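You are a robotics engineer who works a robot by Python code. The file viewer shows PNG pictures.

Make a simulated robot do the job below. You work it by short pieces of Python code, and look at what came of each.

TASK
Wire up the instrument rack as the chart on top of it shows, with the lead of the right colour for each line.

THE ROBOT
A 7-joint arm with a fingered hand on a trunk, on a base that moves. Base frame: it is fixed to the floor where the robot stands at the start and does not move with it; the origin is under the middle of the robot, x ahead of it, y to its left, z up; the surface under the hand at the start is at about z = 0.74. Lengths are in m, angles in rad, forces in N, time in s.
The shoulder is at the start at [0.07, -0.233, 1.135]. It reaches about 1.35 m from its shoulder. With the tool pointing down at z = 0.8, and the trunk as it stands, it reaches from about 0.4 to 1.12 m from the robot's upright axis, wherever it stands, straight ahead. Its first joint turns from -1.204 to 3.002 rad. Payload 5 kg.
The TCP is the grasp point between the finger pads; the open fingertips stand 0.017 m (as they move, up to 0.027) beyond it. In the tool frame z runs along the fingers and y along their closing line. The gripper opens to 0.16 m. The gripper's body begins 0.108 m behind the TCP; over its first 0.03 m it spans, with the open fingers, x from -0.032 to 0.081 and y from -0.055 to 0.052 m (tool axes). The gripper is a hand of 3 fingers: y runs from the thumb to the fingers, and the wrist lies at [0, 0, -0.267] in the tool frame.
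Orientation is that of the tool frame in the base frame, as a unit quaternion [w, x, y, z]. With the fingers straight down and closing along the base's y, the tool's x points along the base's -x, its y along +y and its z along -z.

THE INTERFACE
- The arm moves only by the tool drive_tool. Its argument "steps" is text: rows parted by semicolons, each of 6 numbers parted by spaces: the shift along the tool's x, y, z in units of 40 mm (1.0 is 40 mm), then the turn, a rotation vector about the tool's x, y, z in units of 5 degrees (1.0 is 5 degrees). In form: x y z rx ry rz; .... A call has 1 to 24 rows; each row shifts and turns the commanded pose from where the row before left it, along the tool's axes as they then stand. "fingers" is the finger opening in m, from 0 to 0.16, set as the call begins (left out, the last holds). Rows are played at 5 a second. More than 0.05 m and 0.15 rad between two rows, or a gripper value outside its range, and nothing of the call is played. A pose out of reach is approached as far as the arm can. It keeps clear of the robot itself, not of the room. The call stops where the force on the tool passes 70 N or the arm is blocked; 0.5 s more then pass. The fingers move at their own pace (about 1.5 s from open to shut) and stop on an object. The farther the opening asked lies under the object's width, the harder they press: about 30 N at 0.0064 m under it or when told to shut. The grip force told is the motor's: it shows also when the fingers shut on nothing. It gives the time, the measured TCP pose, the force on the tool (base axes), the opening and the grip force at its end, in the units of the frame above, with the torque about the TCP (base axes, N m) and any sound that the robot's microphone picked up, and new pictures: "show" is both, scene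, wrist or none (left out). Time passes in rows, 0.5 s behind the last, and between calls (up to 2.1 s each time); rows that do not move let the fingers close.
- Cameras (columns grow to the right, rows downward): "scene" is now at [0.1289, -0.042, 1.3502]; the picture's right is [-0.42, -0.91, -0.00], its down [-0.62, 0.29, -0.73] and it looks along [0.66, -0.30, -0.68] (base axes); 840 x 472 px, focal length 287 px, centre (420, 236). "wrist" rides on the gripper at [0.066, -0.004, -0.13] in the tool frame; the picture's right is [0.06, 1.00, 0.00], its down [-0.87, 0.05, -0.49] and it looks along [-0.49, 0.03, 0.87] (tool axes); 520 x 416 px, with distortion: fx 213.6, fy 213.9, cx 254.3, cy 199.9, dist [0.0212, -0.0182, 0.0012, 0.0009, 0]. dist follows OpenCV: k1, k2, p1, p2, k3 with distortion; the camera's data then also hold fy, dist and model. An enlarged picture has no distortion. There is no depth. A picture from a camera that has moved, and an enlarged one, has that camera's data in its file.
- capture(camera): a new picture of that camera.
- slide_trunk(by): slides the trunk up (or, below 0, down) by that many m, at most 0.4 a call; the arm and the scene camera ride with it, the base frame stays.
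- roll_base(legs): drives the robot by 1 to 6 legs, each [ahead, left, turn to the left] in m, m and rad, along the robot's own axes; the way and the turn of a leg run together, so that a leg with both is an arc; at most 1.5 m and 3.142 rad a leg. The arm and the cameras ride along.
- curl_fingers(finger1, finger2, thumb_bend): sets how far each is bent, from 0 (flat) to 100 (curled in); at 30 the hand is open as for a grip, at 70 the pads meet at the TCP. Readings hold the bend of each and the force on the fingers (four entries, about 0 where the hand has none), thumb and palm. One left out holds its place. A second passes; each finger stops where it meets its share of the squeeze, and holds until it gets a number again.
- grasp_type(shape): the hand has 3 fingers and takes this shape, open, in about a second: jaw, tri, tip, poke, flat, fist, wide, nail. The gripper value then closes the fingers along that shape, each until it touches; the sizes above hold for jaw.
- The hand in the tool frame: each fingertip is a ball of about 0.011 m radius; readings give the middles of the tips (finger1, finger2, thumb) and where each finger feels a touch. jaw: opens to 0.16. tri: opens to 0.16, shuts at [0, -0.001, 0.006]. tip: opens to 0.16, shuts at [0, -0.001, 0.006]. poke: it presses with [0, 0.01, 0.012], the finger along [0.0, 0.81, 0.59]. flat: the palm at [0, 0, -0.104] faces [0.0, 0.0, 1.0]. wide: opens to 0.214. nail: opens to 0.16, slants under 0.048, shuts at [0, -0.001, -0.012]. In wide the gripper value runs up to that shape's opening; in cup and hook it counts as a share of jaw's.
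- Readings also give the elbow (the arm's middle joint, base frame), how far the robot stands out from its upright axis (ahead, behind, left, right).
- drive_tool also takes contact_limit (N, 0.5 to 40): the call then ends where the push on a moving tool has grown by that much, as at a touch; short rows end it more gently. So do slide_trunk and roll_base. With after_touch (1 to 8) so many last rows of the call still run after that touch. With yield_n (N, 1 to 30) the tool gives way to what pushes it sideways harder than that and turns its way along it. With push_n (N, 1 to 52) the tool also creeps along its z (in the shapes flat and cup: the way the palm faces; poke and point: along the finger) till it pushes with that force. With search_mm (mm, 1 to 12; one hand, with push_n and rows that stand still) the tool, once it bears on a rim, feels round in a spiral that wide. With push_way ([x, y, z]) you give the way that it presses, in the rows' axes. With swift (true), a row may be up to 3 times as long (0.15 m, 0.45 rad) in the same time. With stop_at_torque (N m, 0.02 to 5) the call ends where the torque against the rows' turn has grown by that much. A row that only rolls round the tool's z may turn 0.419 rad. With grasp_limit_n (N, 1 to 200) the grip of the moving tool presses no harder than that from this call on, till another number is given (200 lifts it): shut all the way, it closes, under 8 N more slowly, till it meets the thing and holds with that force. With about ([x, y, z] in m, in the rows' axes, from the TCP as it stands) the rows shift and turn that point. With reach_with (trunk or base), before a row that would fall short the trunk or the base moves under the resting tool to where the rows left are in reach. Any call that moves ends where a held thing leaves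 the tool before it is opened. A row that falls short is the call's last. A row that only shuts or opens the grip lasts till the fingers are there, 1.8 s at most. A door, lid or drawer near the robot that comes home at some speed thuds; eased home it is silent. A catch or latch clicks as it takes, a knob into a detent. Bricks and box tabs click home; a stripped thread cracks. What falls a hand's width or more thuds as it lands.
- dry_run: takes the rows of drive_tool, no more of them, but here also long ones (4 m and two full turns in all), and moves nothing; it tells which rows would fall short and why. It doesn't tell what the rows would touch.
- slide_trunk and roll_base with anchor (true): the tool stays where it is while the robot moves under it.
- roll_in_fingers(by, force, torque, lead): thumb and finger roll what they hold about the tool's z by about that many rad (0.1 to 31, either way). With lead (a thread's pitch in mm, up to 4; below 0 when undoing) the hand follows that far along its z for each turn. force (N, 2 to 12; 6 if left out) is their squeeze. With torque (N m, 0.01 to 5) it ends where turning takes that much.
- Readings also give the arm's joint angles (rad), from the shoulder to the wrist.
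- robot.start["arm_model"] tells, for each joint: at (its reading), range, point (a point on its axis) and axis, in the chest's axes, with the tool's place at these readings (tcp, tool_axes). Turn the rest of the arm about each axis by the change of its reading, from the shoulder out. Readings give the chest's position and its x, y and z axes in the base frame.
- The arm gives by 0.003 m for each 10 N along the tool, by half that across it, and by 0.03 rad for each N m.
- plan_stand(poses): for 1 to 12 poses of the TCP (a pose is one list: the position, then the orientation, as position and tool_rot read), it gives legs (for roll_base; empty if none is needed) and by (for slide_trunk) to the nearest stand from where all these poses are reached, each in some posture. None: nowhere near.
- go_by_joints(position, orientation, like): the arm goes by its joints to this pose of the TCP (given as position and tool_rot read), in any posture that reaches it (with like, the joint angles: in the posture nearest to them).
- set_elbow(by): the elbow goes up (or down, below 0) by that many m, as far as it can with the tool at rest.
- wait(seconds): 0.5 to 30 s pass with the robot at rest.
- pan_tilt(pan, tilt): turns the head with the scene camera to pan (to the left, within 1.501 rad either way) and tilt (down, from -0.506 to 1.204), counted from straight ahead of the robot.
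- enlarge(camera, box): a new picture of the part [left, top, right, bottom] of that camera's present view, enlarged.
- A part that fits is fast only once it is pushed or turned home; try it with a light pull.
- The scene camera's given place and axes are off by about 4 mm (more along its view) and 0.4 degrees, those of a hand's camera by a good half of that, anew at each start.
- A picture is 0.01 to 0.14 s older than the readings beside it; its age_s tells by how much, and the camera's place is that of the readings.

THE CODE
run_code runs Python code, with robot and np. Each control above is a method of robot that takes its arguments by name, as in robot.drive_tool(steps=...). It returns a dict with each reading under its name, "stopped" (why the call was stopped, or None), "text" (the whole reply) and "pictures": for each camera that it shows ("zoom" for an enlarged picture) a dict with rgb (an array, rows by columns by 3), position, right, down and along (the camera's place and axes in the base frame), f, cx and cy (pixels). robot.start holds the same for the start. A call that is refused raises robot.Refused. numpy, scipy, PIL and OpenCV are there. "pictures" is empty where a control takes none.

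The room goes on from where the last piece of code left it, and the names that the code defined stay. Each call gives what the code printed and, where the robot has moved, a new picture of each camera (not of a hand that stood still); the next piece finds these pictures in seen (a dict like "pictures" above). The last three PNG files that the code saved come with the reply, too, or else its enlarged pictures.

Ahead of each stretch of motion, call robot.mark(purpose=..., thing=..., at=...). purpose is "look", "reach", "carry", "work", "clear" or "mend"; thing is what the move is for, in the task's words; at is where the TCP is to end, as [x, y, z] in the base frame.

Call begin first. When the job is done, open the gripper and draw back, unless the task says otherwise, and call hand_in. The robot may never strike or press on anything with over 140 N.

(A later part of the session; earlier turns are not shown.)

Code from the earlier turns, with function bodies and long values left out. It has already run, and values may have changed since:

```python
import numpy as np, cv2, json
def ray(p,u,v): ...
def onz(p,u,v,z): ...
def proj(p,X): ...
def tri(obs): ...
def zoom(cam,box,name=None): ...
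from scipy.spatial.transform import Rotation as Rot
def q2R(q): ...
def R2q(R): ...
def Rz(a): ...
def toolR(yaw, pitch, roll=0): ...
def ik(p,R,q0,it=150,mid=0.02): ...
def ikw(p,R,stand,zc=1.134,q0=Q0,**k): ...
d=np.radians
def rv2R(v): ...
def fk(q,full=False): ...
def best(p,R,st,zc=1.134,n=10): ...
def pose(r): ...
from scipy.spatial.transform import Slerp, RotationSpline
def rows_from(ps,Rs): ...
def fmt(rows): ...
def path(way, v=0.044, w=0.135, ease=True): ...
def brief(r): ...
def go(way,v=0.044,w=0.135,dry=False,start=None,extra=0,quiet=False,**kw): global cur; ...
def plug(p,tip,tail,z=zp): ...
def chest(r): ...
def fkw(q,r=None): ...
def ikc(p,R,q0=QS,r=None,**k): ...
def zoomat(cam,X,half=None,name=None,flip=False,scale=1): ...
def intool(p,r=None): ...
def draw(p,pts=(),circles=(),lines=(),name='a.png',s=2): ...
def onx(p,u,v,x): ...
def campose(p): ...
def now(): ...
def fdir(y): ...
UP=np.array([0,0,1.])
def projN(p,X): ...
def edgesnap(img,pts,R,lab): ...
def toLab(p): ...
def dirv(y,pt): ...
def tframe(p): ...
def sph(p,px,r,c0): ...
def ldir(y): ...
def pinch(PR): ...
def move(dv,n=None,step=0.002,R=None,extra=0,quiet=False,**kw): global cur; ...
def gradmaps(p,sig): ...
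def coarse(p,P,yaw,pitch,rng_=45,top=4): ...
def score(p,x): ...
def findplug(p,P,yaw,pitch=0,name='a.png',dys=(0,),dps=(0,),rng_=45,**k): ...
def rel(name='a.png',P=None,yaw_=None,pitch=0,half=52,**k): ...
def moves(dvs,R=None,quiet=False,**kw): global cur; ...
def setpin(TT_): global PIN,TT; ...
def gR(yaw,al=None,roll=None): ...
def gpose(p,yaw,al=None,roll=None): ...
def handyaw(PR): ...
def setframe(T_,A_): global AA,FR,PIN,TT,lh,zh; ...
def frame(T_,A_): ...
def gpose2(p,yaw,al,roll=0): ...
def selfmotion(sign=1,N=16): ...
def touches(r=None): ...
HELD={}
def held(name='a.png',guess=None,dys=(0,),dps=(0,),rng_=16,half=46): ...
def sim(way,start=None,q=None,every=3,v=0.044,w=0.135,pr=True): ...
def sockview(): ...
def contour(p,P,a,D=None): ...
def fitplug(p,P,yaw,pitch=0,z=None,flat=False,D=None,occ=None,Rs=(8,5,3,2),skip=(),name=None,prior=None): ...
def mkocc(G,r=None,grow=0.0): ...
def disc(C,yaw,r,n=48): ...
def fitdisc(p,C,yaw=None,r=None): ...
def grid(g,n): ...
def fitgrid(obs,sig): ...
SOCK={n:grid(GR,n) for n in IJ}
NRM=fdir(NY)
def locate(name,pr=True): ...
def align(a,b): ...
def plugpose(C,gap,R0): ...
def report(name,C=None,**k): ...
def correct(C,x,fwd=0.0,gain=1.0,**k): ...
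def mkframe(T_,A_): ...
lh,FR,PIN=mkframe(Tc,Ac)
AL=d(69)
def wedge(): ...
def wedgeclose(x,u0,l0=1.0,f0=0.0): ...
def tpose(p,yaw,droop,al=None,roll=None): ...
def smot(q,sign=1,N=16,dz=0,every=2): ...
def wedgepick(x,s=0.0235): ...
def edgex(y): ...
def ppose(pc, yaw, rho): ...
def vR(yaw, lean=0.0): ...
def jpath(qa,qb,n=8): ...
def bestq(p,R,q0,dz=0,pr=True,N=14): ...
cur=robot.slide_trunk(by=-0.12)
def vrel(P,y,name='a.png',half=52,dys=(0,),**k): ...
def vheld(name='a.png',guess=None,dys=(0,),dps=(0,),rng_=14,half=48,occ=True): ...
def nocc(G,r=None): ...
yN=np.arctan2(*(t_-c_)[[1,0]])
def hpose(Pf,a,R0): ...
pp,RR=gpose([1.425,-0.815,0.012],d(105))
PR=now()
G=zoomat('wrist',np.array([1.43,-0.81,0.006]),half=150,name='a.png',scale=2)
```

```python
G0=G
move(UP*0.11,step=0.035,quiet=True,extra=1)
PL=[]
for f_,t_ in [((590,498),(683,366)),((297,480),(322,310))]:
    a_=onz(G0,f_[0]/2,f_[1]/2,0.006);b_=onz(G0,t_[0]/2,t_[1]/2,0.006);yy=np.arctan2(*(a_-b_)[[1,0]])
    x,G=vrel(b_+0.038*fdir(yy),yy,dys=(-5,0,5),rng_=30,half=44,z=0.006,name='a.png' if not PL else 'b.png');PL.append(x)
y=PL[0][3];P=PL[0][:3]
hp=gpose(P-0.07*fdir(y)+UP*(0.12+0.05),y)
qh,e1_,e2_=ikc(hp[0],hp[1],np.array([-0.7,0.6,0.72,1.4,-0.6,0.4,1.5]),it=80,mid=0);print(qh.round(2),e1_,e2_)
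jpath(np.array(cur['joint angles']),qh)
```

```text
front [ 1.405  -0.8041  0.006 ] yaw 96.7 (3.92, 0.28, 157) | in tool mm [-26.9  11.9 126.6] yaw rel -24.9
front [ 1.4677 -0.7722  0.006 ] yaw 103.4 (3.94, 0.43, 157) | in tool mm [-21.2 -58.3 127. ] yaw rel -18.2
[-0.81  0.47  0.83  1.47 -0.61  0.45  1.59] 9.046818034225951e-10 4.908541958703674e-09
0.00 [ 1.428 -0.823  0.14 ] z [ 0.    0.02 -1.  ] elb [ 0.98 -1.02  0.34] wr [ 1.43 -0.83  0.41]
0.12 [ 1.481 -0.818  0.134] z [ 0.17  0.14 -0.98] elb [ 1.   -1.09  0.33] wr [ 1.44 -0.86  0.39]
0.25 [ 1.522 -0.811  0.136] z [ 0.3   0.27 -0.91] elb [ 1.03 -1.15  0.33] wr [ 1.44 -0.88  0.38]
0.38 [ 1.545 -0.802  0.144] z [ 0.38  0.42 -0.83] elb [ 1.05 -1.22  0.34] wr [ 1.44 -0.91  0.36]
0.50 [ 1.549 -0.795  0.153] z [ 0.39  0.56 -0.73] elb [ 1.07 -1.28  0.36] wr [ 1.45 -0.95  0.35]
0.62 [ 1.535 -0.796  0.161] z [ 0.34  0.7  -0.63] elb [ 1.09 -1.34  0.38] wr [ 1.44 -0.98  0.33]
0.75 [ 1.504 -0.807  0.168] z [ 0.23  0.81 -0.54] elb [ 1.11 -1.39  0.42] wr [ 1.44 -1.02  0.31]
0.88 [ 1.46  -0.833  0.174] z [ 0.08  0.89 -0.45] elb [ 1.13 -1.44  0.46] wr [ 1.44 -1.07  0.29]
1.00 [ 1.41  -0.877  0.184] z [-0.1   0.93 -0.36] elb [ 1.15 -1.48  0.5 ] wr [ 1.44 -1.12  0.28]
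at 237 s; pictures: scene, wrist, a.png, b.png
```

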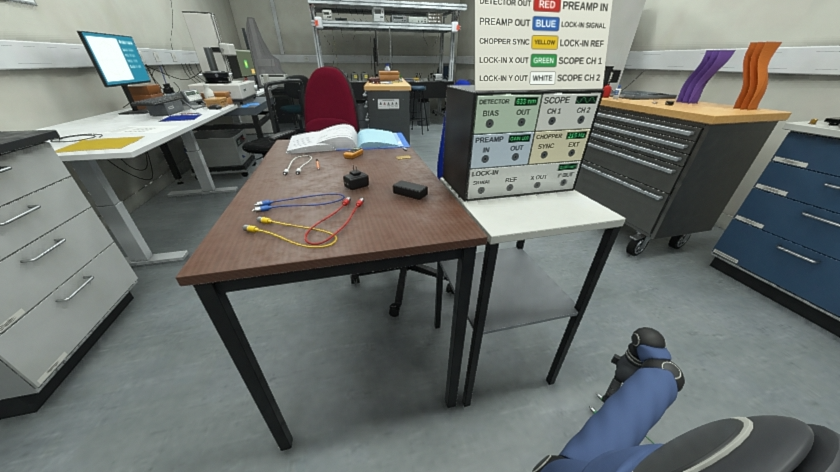

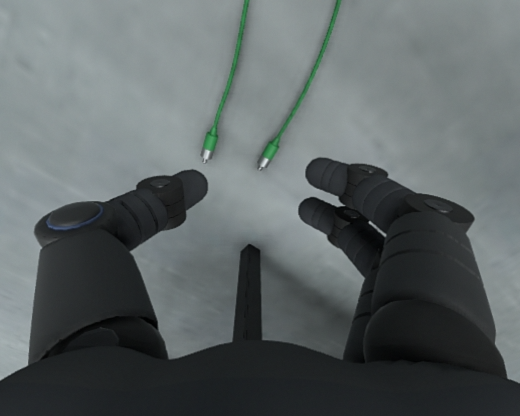

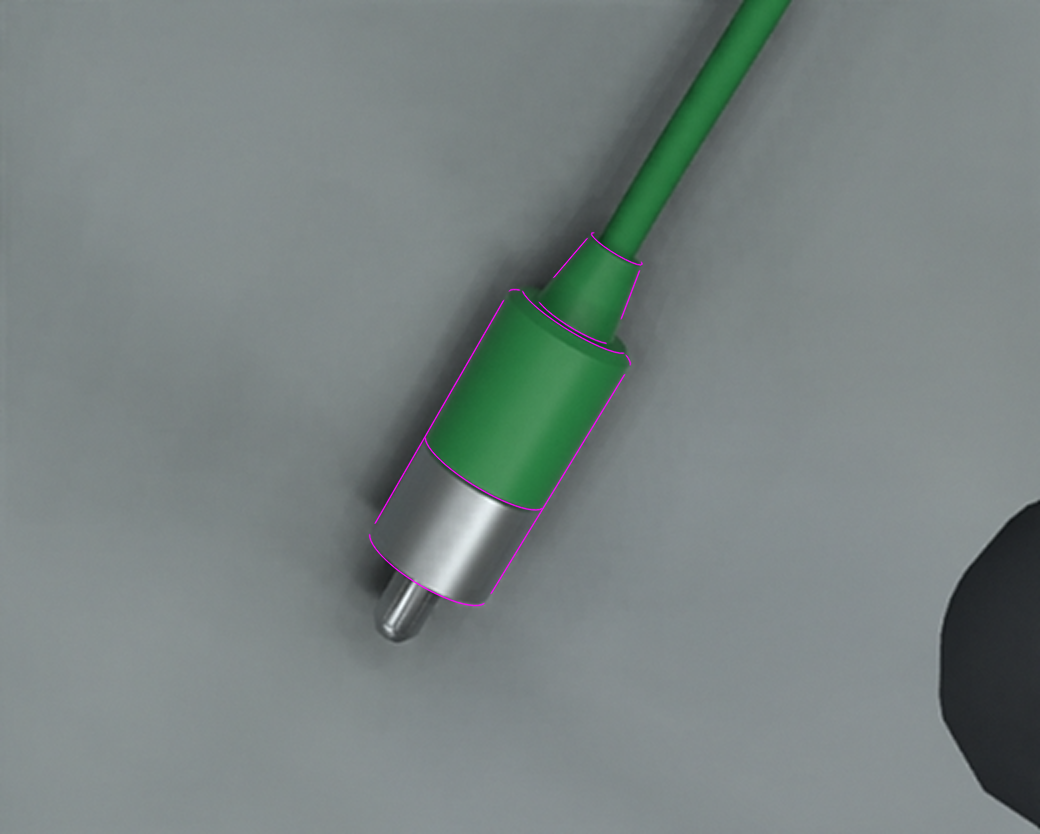

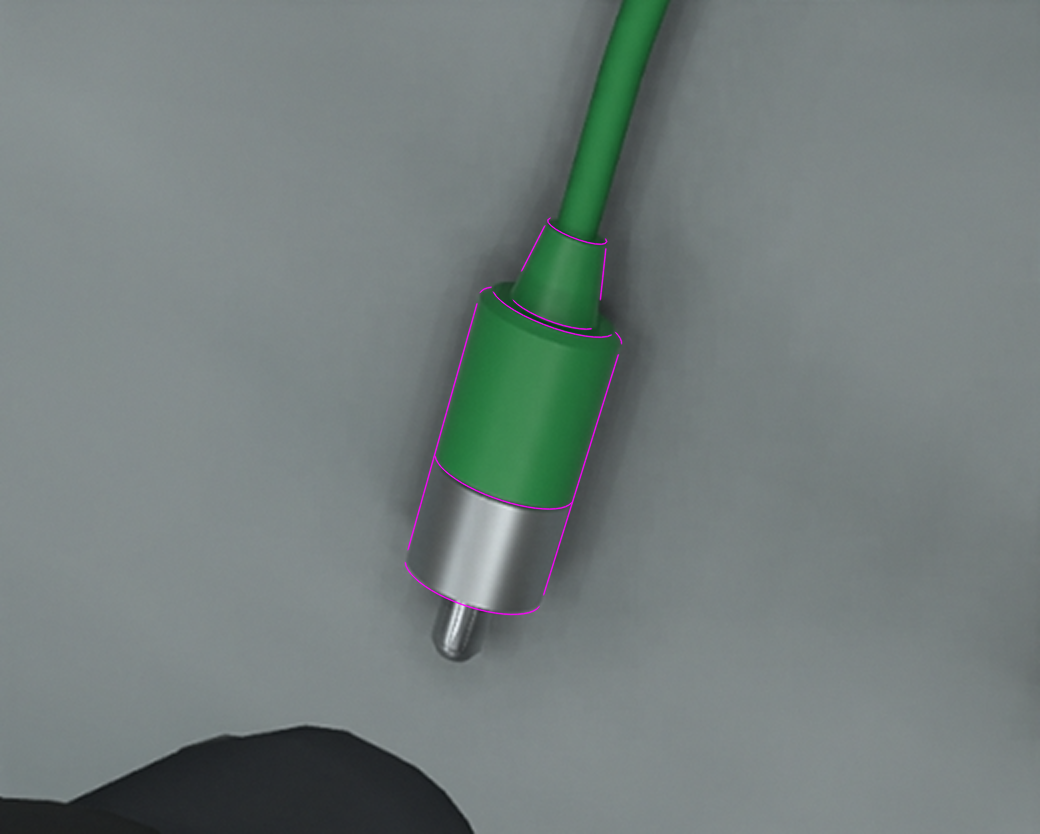

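```python
robot.mark(purpose='mend',thing='green lead on the floor',at=list(gpose(P-0.0225*fdir(y)+UP*0.005,y)[0]))
cur=robot.go_by_joints(position=list(hp[0]),orientation=list(R2q(hp[1])),like=list(qh));print(cur['stopped'])
cur=robot.grasp_type(shape='tip')
go([gpose(P-0.06*fdir(y)+UP*(0.12+0.032),y)],start=now(),fingers=0.013,grasp_limit_n=6,extra=5,quiet=True)
cur=robot.slide_trunk(by=-0.12);brief(cur)
x,G=rel(P=P,yaw_=y,flat=True,occ=mkocc(zoomat('wrist',P,half=52)))
```

```text
None
t 249.2 stop None p [ 1.4099 -0.8687  0.046 ] F [-1.1, 0.3, 0.4] T [0.02, 0.01, 0.0] w 0.0125 ff 0.2
  q [-0.784, 0.469, 0.819, 1.447, -0.611, 0.447, 1.562] tips [[0.0141, 0.0175, 0.006], [-0.0152, 0.016, 0.0056], [0.0007, -0.0179, 0.0057]] bend [67.0, 67.0, 67.0] fforce [0.0, 0.0, 0.1, 0.1, 0.1, 0.0]
plug front [ 1.406  -0.8     0.0061] yaw,pitch [96.5  0. ] fit (3.33, 0.02, 108) | pinch rel front f,l,u mm [-65.1   0.8  32.2] hand yaw 96.8
at 249 s; pictures: scene, wrist, a.png
```

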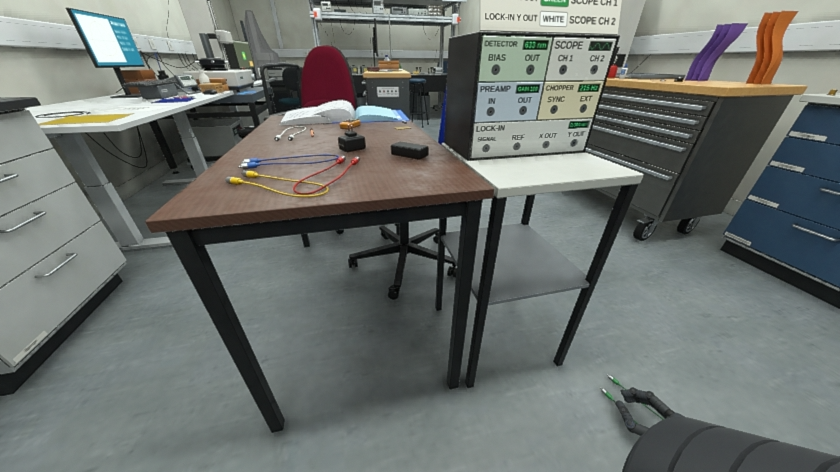

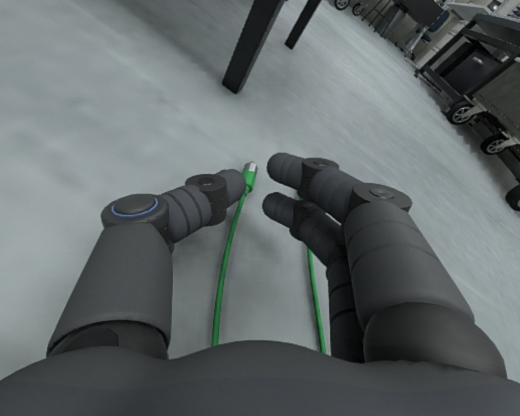

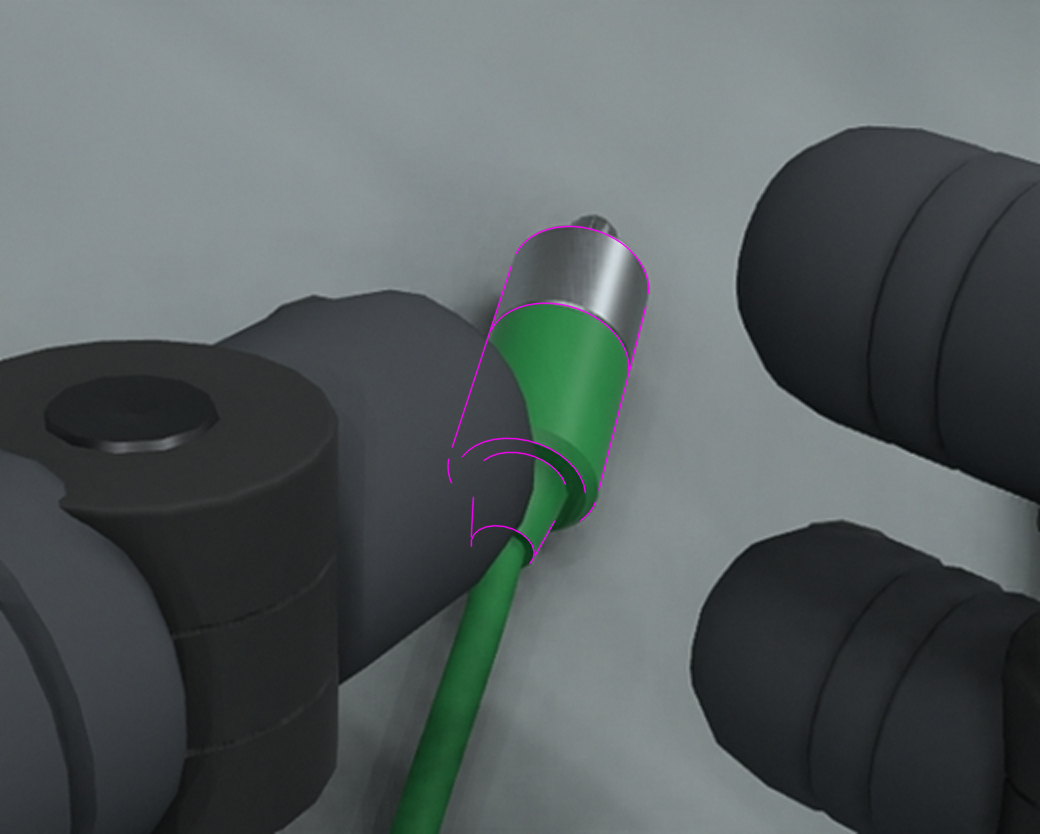

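```python
off=x[:3]-PL[0][:3];PN=PL[1][:3]+off;yN=PL[1][3]
x,G=wedgepick(x,s=0.0225)
off2=x[:3]-PL[0][:3];print(off,off2)
Z=zoomat('scene',PN-0.02*fdir(yN),half=70,name='b.png')
```

```text
plug front [ 1.4061 -0.8014  0.0055] yaw,pitch [96.5  0. ] fit (3.92, 0.03, 135) | pinch rel front f,l,u mm [-22.5  -0.1   7.6] hand yaw 96.4
stopped in row 4: the force on the tool changed by as much as was asked; the commanded pose now lies on the row's line, as far along as the tool got [0.1, 0.6, 0.6]
t 252.8 stop None p [ 1.4049 -0.8261  0.0202] F [-0.2, -0.2, 3.5] T [0.01, -0.04, 0.0] w 0.0037 ff 2.4
  q [-0.7, 0.489, 0.764, 1.386, -0.595, 0.424, 1.543] tips [[0.0147, 0.0102, 0.0059], [-0.0147, 0.0131, 0.0069], [0.0, -0.0146, 0.0047]] bend [70.0, 68.0, 69.0] fforce [0.1, 2.4, 0.0, 0.1, 2.5, 0.0]
   ['mean force: [-0.12, -0.61, 2.7]', 'touch: [-, [-0.016, 0.0079, 0.0114], [-0.0073, -0.0106, 0.0079]]', "joints allow a turn about the tool's z of: [1.92, -5.585]"]
plug front [ 1.407  -0.7999  0.0066] yaw,pitch [96.4  0.2] fit (3.39, 0.06, 117) | pinch rel front f,l,u mm [-22.8   1.2   5.1] hand yaw 96.3
[0.001  0.0041 0.0001] [0.002  0.0042 0.0007]
at 253 s; pictures: scene, wrist, a.png, b.png
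```

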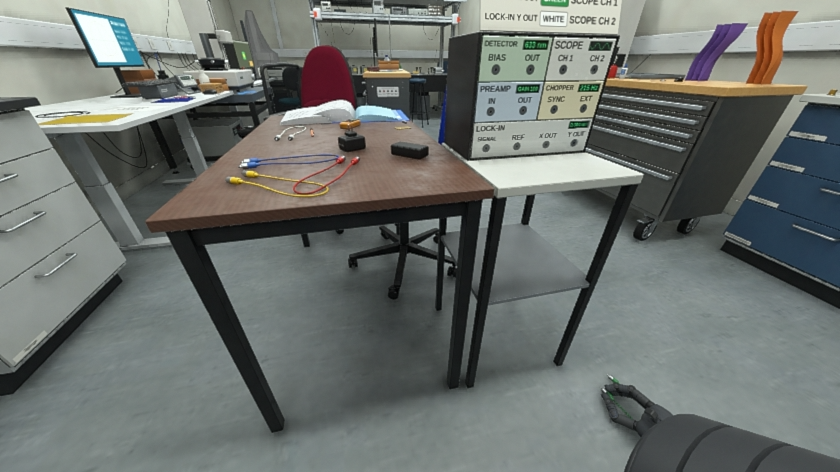

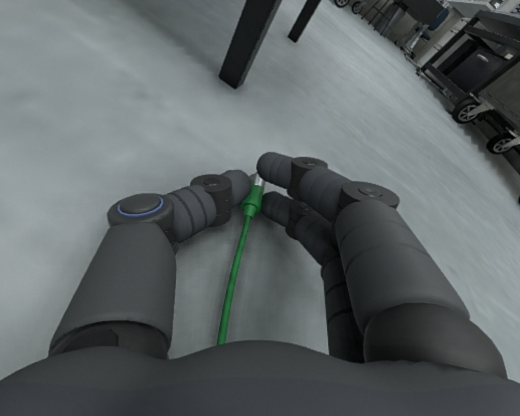

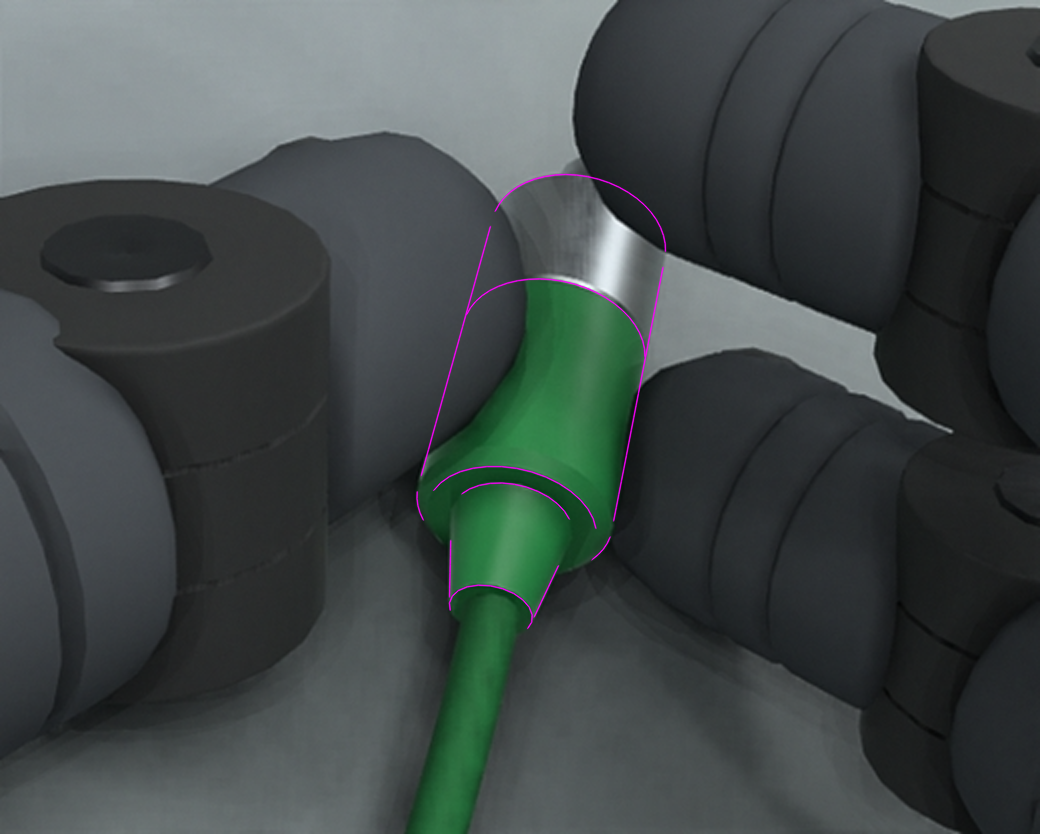

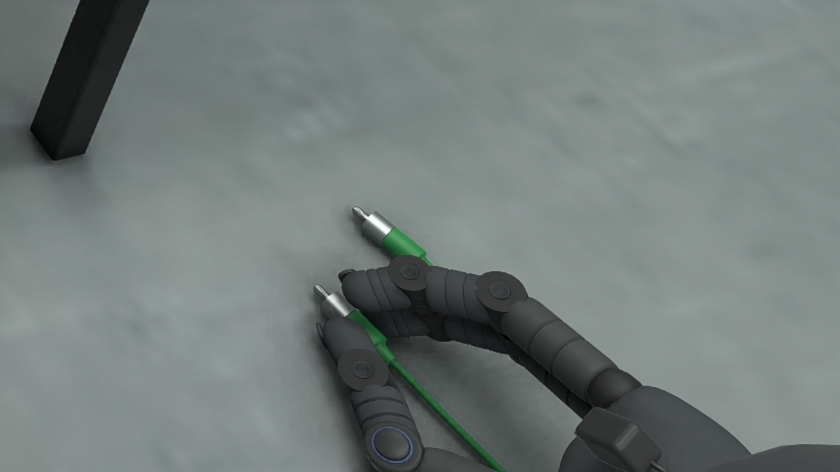

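```python
xw=x.copy()
a1=onz(Z,318,289,0.0066);a2=onz(Z,356,211,0.0066);print('pin tips by scene',a1,a2)
offS=(xw[:3]+0.0075*fdir(xw[3]))-a1;print('scene offset',offS)
xn,q=findplug(Z,a2-0.0075*fdir(yN),yN,0,flat=True,z=0.0066,rng_=6,name=None,occ=lambda c,pts:pts[:,1]>255);print(xn[:3]+offS,np.degrees(xn[3]),q,'| earlier',PL[1][:3]+off2)
PN=(xn[:3]+offS+PL[1][:3]+off2)/2
moves([UP*0.002,UP*0.005,UP*0.01],fingers=0,grasp_limit_n=5,quiet=True)
HELD.clear();x,G=held(name=None);print(wedge())
PR=now()
tg=hpose(PN+0.002*fdir(yN)+UP*(0.0135+0.005),fdir(yN),gR(yN))
mid=((PR[0]*0.6+tg[0]*0.4)*[1,1,0]+UP*(tg[0][2]+0.004),Slerp([0,1],Rot.from_matrix([PR[1],tg[1]]))(0.4).as_matrix())
go([mid,tg],start=PR,v=0.018,extra=1)
x,G=held(name=None);print(wedge())
G2=zoomat('wrist',PN-0.035*fdir(yN),half=70)
im=draw(G2,lines=[cc for n,cc in contour(G2,PN,fdir(yN))]+[np.array([PN+0.009*fdir(yN),PN-0.07*fdir(yN)])],name='a.png')
Z=zoomat('scene',PN-0.02*fdir(yN),half=70,name='b.png')
```

```text
pin tips by scene [ 1.3909 -0.7955  0.0066] [ 1.4511 -0.7644  0.0066]
scene offset [0.0152 0.003  0.    ]
[ 1.4641 -0.7689  0.0066] 112.16514198294162 (2.73, 0.4, 83) | earlier [ 1.4697 -0.768   0.0066]
held: P [-0.0052  0.0022  0.0288] a [0.3485 0.147  0.9257] alpha 68.0 side 0.7 | world [ 1.4061 -0.7996  0.0229] [97.   1.1] (3.15, 0.04, 112) chord 14.2 grip at s=22.8 off-axis [-1.2 -0.2  2.7]
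(np.float64(19.0), array([14.4, 19. ]))
t 255.6 stop None p [ 1.4704 -0.7938  0.0381] F [0.0, -0.5, -0.1] T [0.01, 0.02, 0.01] w 0.0039 ff 3.1
  q [-0.663, 0.682, 0.721, 1.18, -0.686, 0.56, 1.518] tips [[0.0162, 0.0097, 0.005], [-0.0153, 0.013, 0.0068], [0.0, -0.0146, 0.0047]] bend [71.0, 68.0, 68.0] fforce [0.0, 2.4, 0.1, 0.0, 2.5, 0.1]
   ['touch: [-, [-0.0129, 0.0045, 0.0077], [-0.0084, -0.0062, 0.0066]]', "joints allow a turn about the tool's z of: [1.92, -5.76]"]
  err [ 0.0029 -0.0017 -0.0014] [-0.09 -0.23 -0.11]
held: P [-0.0052  0.0022  0.0286] a [0.3455 0.1571 0.9252] alpha 67.8 side 0.1 | world [ 1.4689 -0.7674  0.0243] [102.8   0.1] (3.1, 0.05, 111) chord 11.7 grip at s=22.2 off-axis [-0.6 -0.1  2.3]
(np.float64(18.7), array([14.5, 18.8]))
at 256 s; pictures: scene, wrist, a.png, b.png
```

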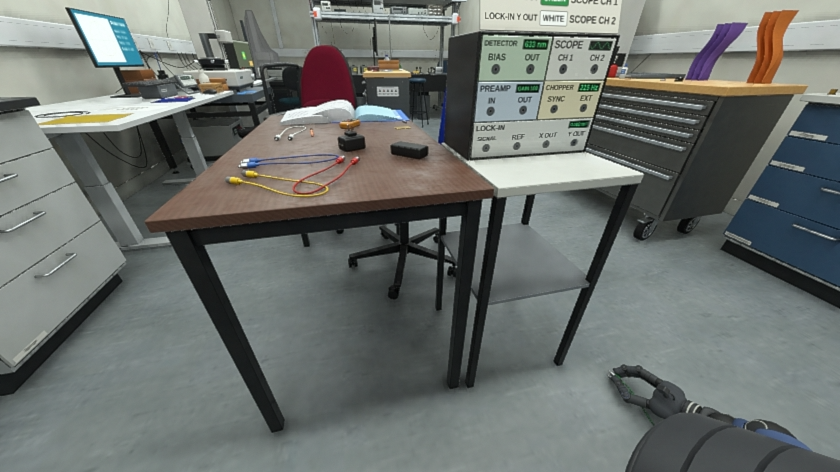

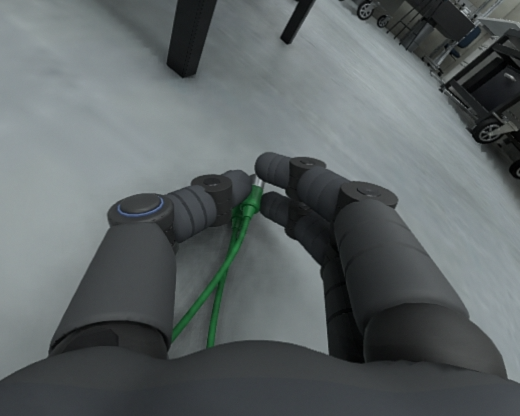

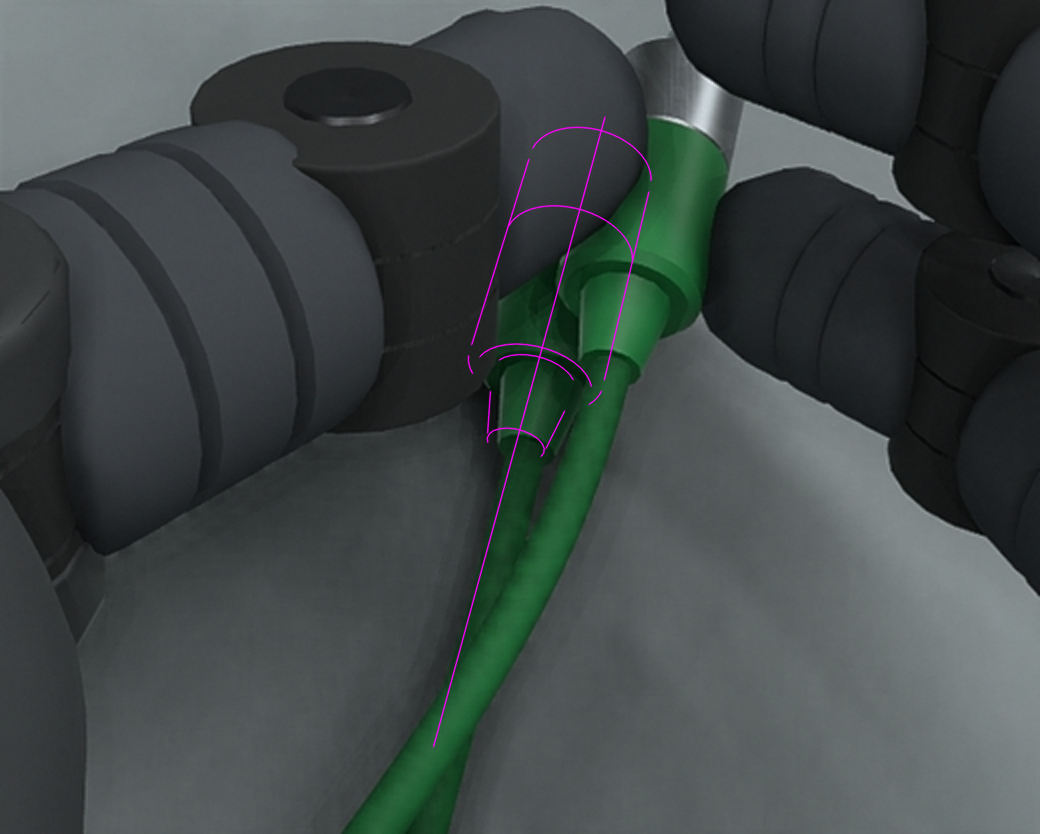

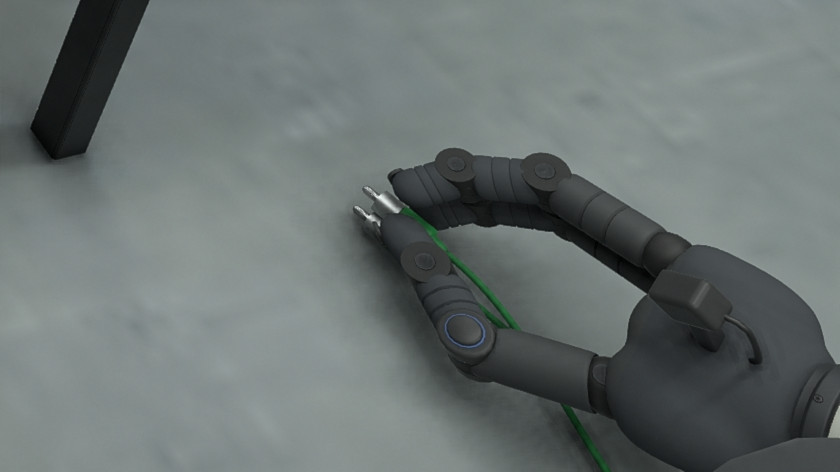

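```python
PN2=PN-0.0013*ldir(yN)
PR=now();y2=yN-d(7)
pc=PN2-0.020*fdir(yN)+UP*0.0140   # axis point under the pinch
tg=hpose(pc+0.0222*fdir(y2),fdir(y2),gR(y2))
robot.mark(purpose='work',thing='green lead, seat the plug in the fingers',at=list(tg[0]-UP*0.01))
go([tg],start=PR,v=0.003,w=0.06,extra=1,contact_limit=3)
x,G=held(name=None);print(wedge())
def offs(x,PN,yN,s=0.022):
    v=x[:3]-s*dirv(*x[3:])-PN;return (np.array([v@fdir(yN),v@ldir(yN),v[2]])*1e3).round(1)
print('pinch point of held plug rel. mate front f,l,u',offs(x,PN2,yN))
G2=zoomat('wrist',PN-0.035*fdir(yN),half=70)
im=draw(G2,lines=[cc for n,cc in contour(G2,PN2,fdir(yN))]+[np.array([PN2+0.009*fdir(yN),PN2-0.07*fdir(yN)])],name='a.png')
```

```text
t 256.5 stop None p [ 1.4676 -0.7906  0.0366] F [0.1, -0.1, 0.3] T [0.01, -0.01, 0.0] w 0.0039 ff 2.5
  q [-0.651, 0.6, 0.768, 1.265, -0.634, 0.438, 1.567] tips [[0.0162, 0.0097, 0.005], [-0.0153, 0.013, 0.0068], [0.0, -0.0146, 0.0047]] bend [71.0, 68.0, 68.0] fforce [0.0, 2.5, 0.0, 0.1, 2.4, 0.0]
   ['touch: [-, [-0.0136, 0.005, 0.0065], [-0.0067, -0.0068, 0.0052]]', "joints allow a turn about the tool's z of: [1.92, -5.76]"]
  err [-0.0009  0.0003  0.0017] [ 0.03 -0.03 -0.13]
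held: P [-0.0052  0.0021  0.0285] a [0.3456 0.154  0.9256] alpha 67.9 side 0.3 | world [ 1.4704 -0.7647  0.0213] [96.5 -0.1] (3.04, 0.09, 112) chord 13.7 grip at s=23.1 off-axis [-0.9 -0.1  3.2]
(np.float64(18.5), array([14.5, 18.8]))
pinch point of held plug rel. mate front f,l,u [-19.   -0.3  14.7]
at 256 s; pictures: scene, wrist, a.png
```

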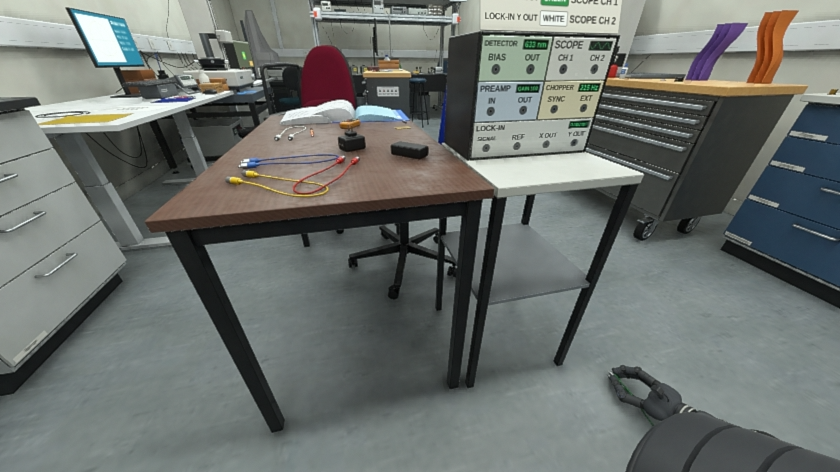

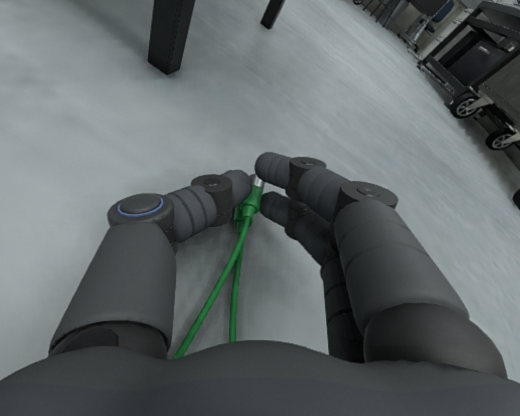

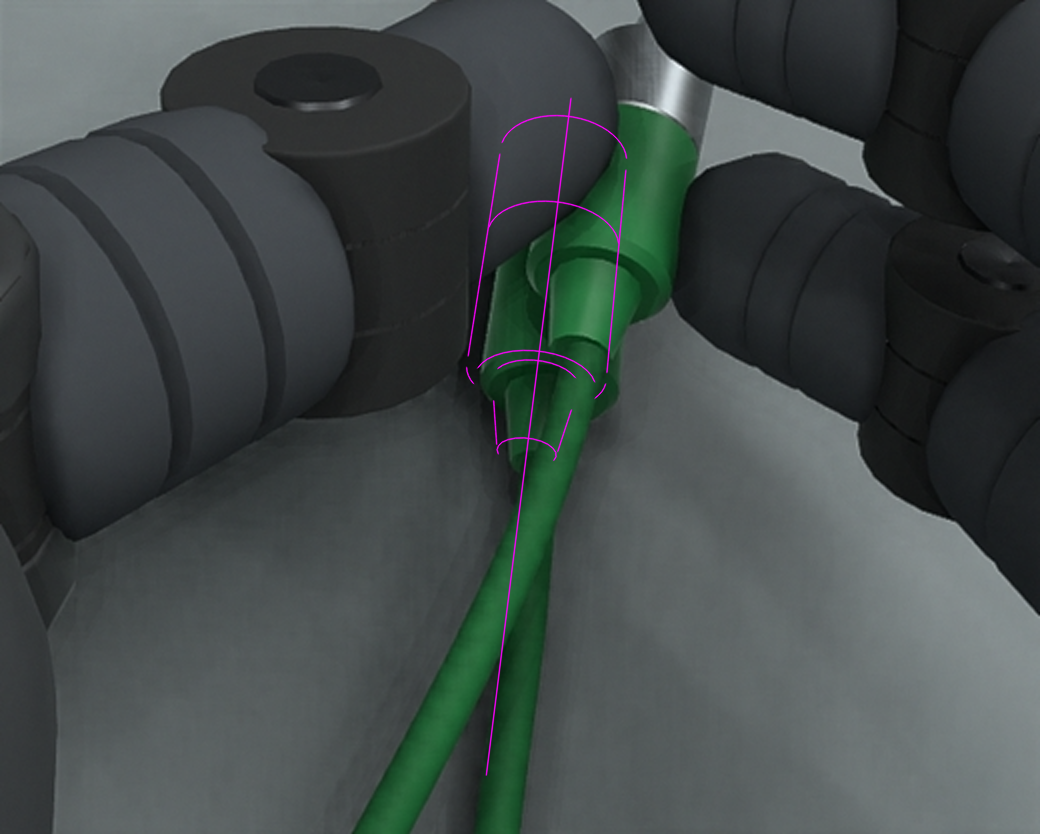

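```python
move(-0.0014*ldir(yN)-UP*0.0016,n=1,quiet=True)
moves([-UP*0.0015,-UP*0.003,-UP*0.003,-UP*0.002,0*UP],fingers=0.008)
u_t=FR@np.array([-np.sin(AL),0,-np.cos(AL)])
x,G=held(guess=(HELD['P']+u_t*0.009,HELD['a']),dys=(-14,-7,0),dps=(0,),rng_=24,half=56);print(wedge())
def pinchrel():
    t=np.array(cur['fingertips']);a=HELD['a'];L=t[2]-t[1];L-=a*(L@a);L/=np.linalg.norm(L);u=np.cross(a,L)
    v=HELD['P']-t[1];f1=t[0]-HELD['P'];s=[-(t[k]-HELD['P'])@a*1e3 for k in range(3)]
    dist=[np.linalg.norm((t[k]-HELD['P'])-a*((t[k]-HELD['P'])@a))*1e3 for k in range(3)]
    print('plug above thumb-finger2 line by %.1f mm; s of tips'%(v@u*1e3),np.round(s,1),'dist',np.round(dist,1))
pinchrel()
```

```text
t 258.0 stop None p [ 1.467  -0.7913  0.0242] F [0.0, 0.8, -0.3] T [0.03, 0.0, 0.01] w 0.0079 ff 0.1
  q [-0.641, 0.6, 0.754, 1.241, -0.63, 0.45, 1.552] tips [[0.0149, 0.0109, 0.0046], [-0.0151, 0.0167, 0.0073], [0.0, -0.0157, 0.0048]] bend [70.0, 67.0, 68.0] fforce [0.0, 0.1, 0.0, 0.0, 0.1, 0.1]
   ["joints allow a turn about the tool's z of: [1.92, -5.76]"]
held: P [0.0015 0.0088 0.0248] a [0.3003 0.2662 0.9159] alpha 66.7 side -6.6 | world [ 1.4721 -0.7658  0.0194] [89.5  0.6] (3.32, 0.05, 112) 
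(np.float64(11.4), array([16.9, 19. ]))
plug above thumb-finger2 line by 3.5 mm; s of tips [13.9 18.9 25.2] dist [20.  16.9 19. ]
at 258 s; pictures: scene, wrist, a.png
```

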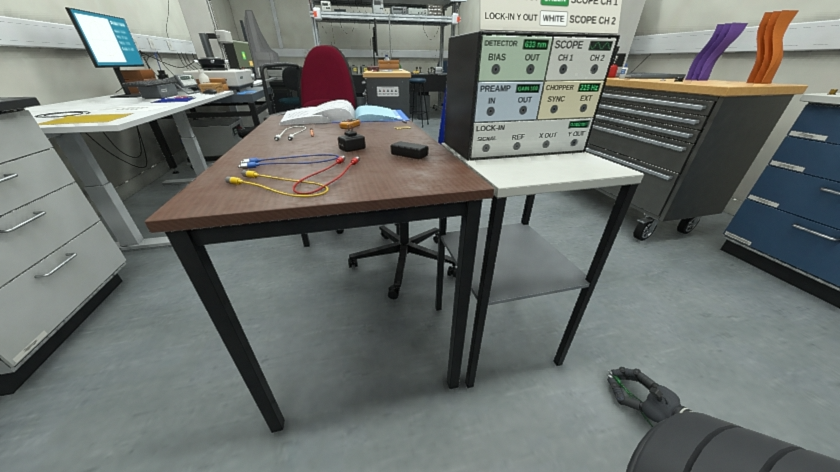

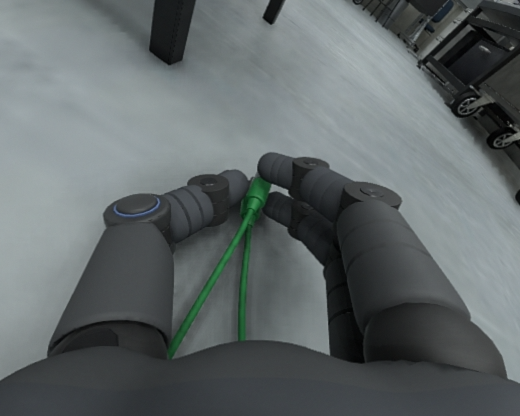

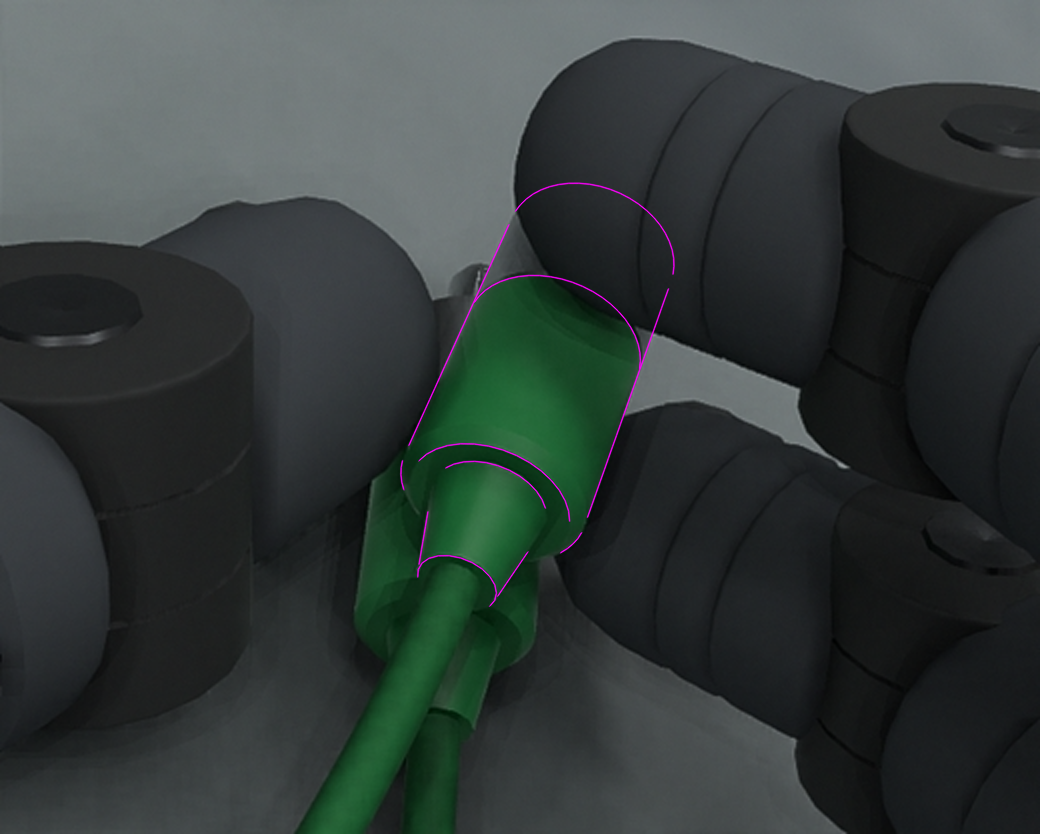

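```python
moves([-UP*0.0015,0*UP],quiet=True)
moves([0*UP]*4,fingers=0,grasp_limit_n=8)
x,G=held(guess=(HELD['P']+u_t*0.003,HELD['a']),dys=(-5,0,5),dps=(-5,0),rng_=24,half=56);pinchrel()
```

```text
t 260.1 stop None p [ 1.4698 -0.7902  0.0223] F [0.7, -0.4, 0.3] T [0.0, 0.02, 0.04] w 0.0023 ff 6.3
  q [-0.637, 0.602, 0.752, 1.236, -0.63, 0.452, 1.55] tips [[0.0151, 0.008, 0.0041], [-0.0151, 0.013, 0.0077], [0.0001, -0.0114, 0.004]] bend [71.0, 68.0, 69.0] fforce [0.7, 4.9, 0.0, 0.1, 5.0, 0.0]
   ['mean force: [-0.08, 0.22, 0.09]', 'touch: [[0.0058, 0.0079, 0.0079], [-0.0082, 0.008, 0.0064], [-0.0031, -0.0025, 0.0043]]', "joints allow a turn about the tool's z of: [1.92, -5.76]"]
held: P [0.0019 0.0086 0.0236] a [0.2714 0.1328 0.9533] alpha 72.5 side -0.9 | world [ 1.4731 -0.7673  0.019 ] [95.7 -4.7] (2.72, 0.16, 87) chord 11.9 grip at s=20.3 off-axis [-1.9 -0.5 -3.4]
plug above thumb-finger2 line by 6.3 mm; s of tips [15.1 19.2 21.9] dist [18.1 13.9 17.7]
at 260 s; pictures: scene, wrist, a.png
```

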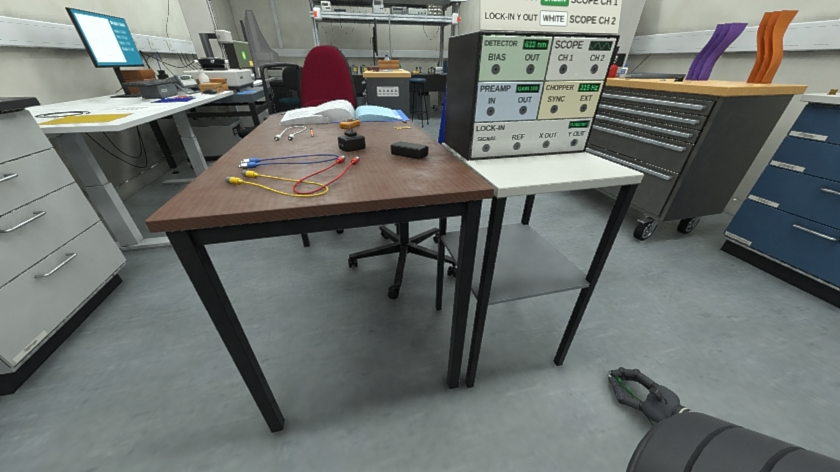

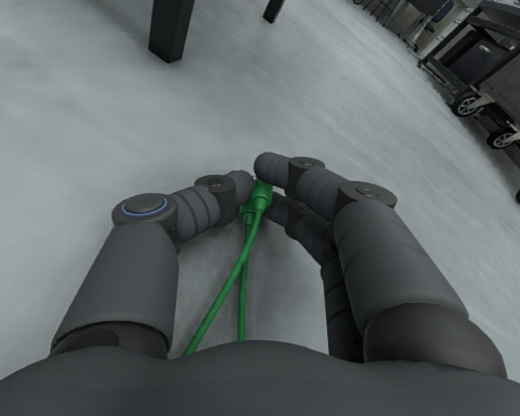

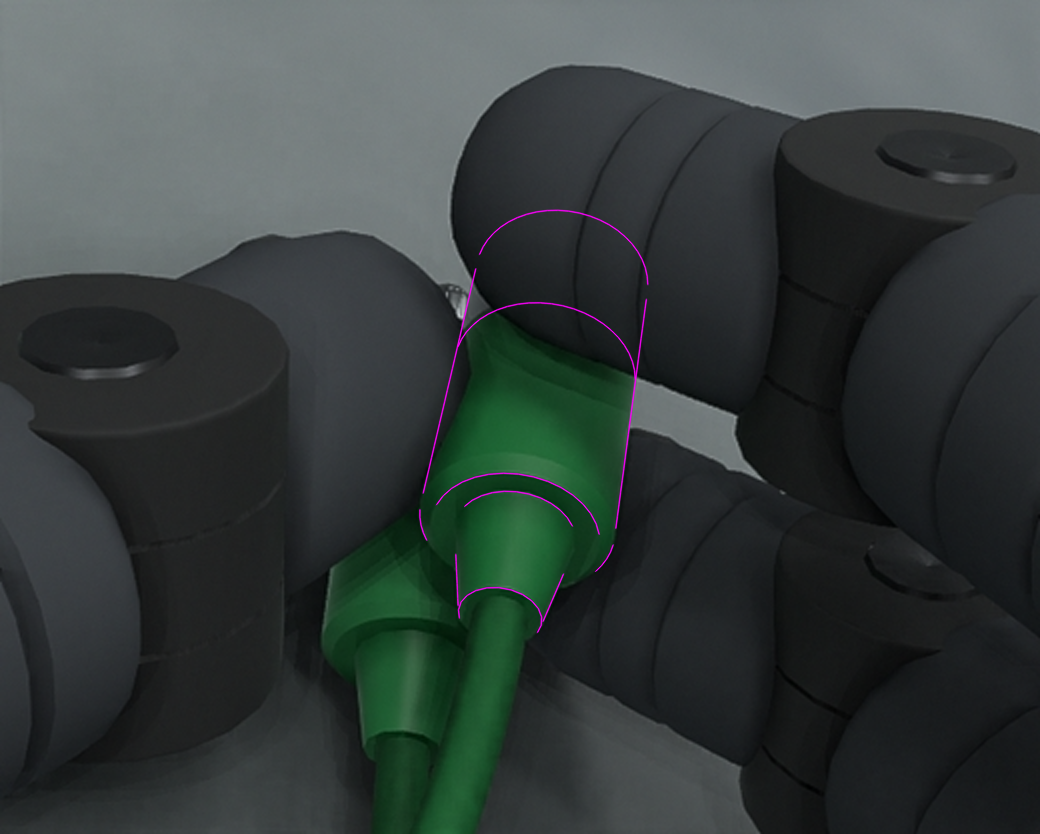

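```python
robot.mark(purpose='carry',thing='green lead to LOCK-IN X OUT',at=list(SOCK['XOUT']-NRM*0.06))
moves([UP*0.003,UP*0.008,UP*0.012,UP*0.01,0*UP],fingers=0,grasp_limit_n=25)
x,G=held(dys=(-5,0,5),dps=(-5,0),rng_=24,half=56);pinchrel()
Z=zoomat('scene',x[:3]-0.02*fdir(yN),half=70,name='b.png')
```

```text
t 261.6 stop None p [ 1.4696 -0.789   0.0556] F [-0.2, -0.3, -0.7] T [0.02, -0.03, 0.01] w 0.0002 ff 21.1
  q [-0.668, 0.599, 0.798, 1.306, -0.644, 0.417, 1.588] tips [[0.0159, 0.0032, 0.0038], [-0.0148, 0.0045, 0.0051], [0.0008, -0.0038, 0.002]] bend [73.0, 72.0, 72.0] fforce [0.0, 0.1, 0.1, 0.0, 0.0, 0.0]
   ["joints allow a turn about the tool's z of: [1.92, -5.76]"]
held: P [-0.0314  0.016   0.0528] a [-0.0814  0.0715  0.9941] alpha 92.0 side -8.2 | world [ 1.4928 -0.7464  0.0162] [ 89.3 -24.5] (1.53, 0.22, 23) 
plug above thumb-finger2 line by 1.2 mm; s of tips [53.5 49.6 54.6] dist [44.  14.9 32.1]
at 262 s; pictures: scene, wrist, a.png, b.png
```

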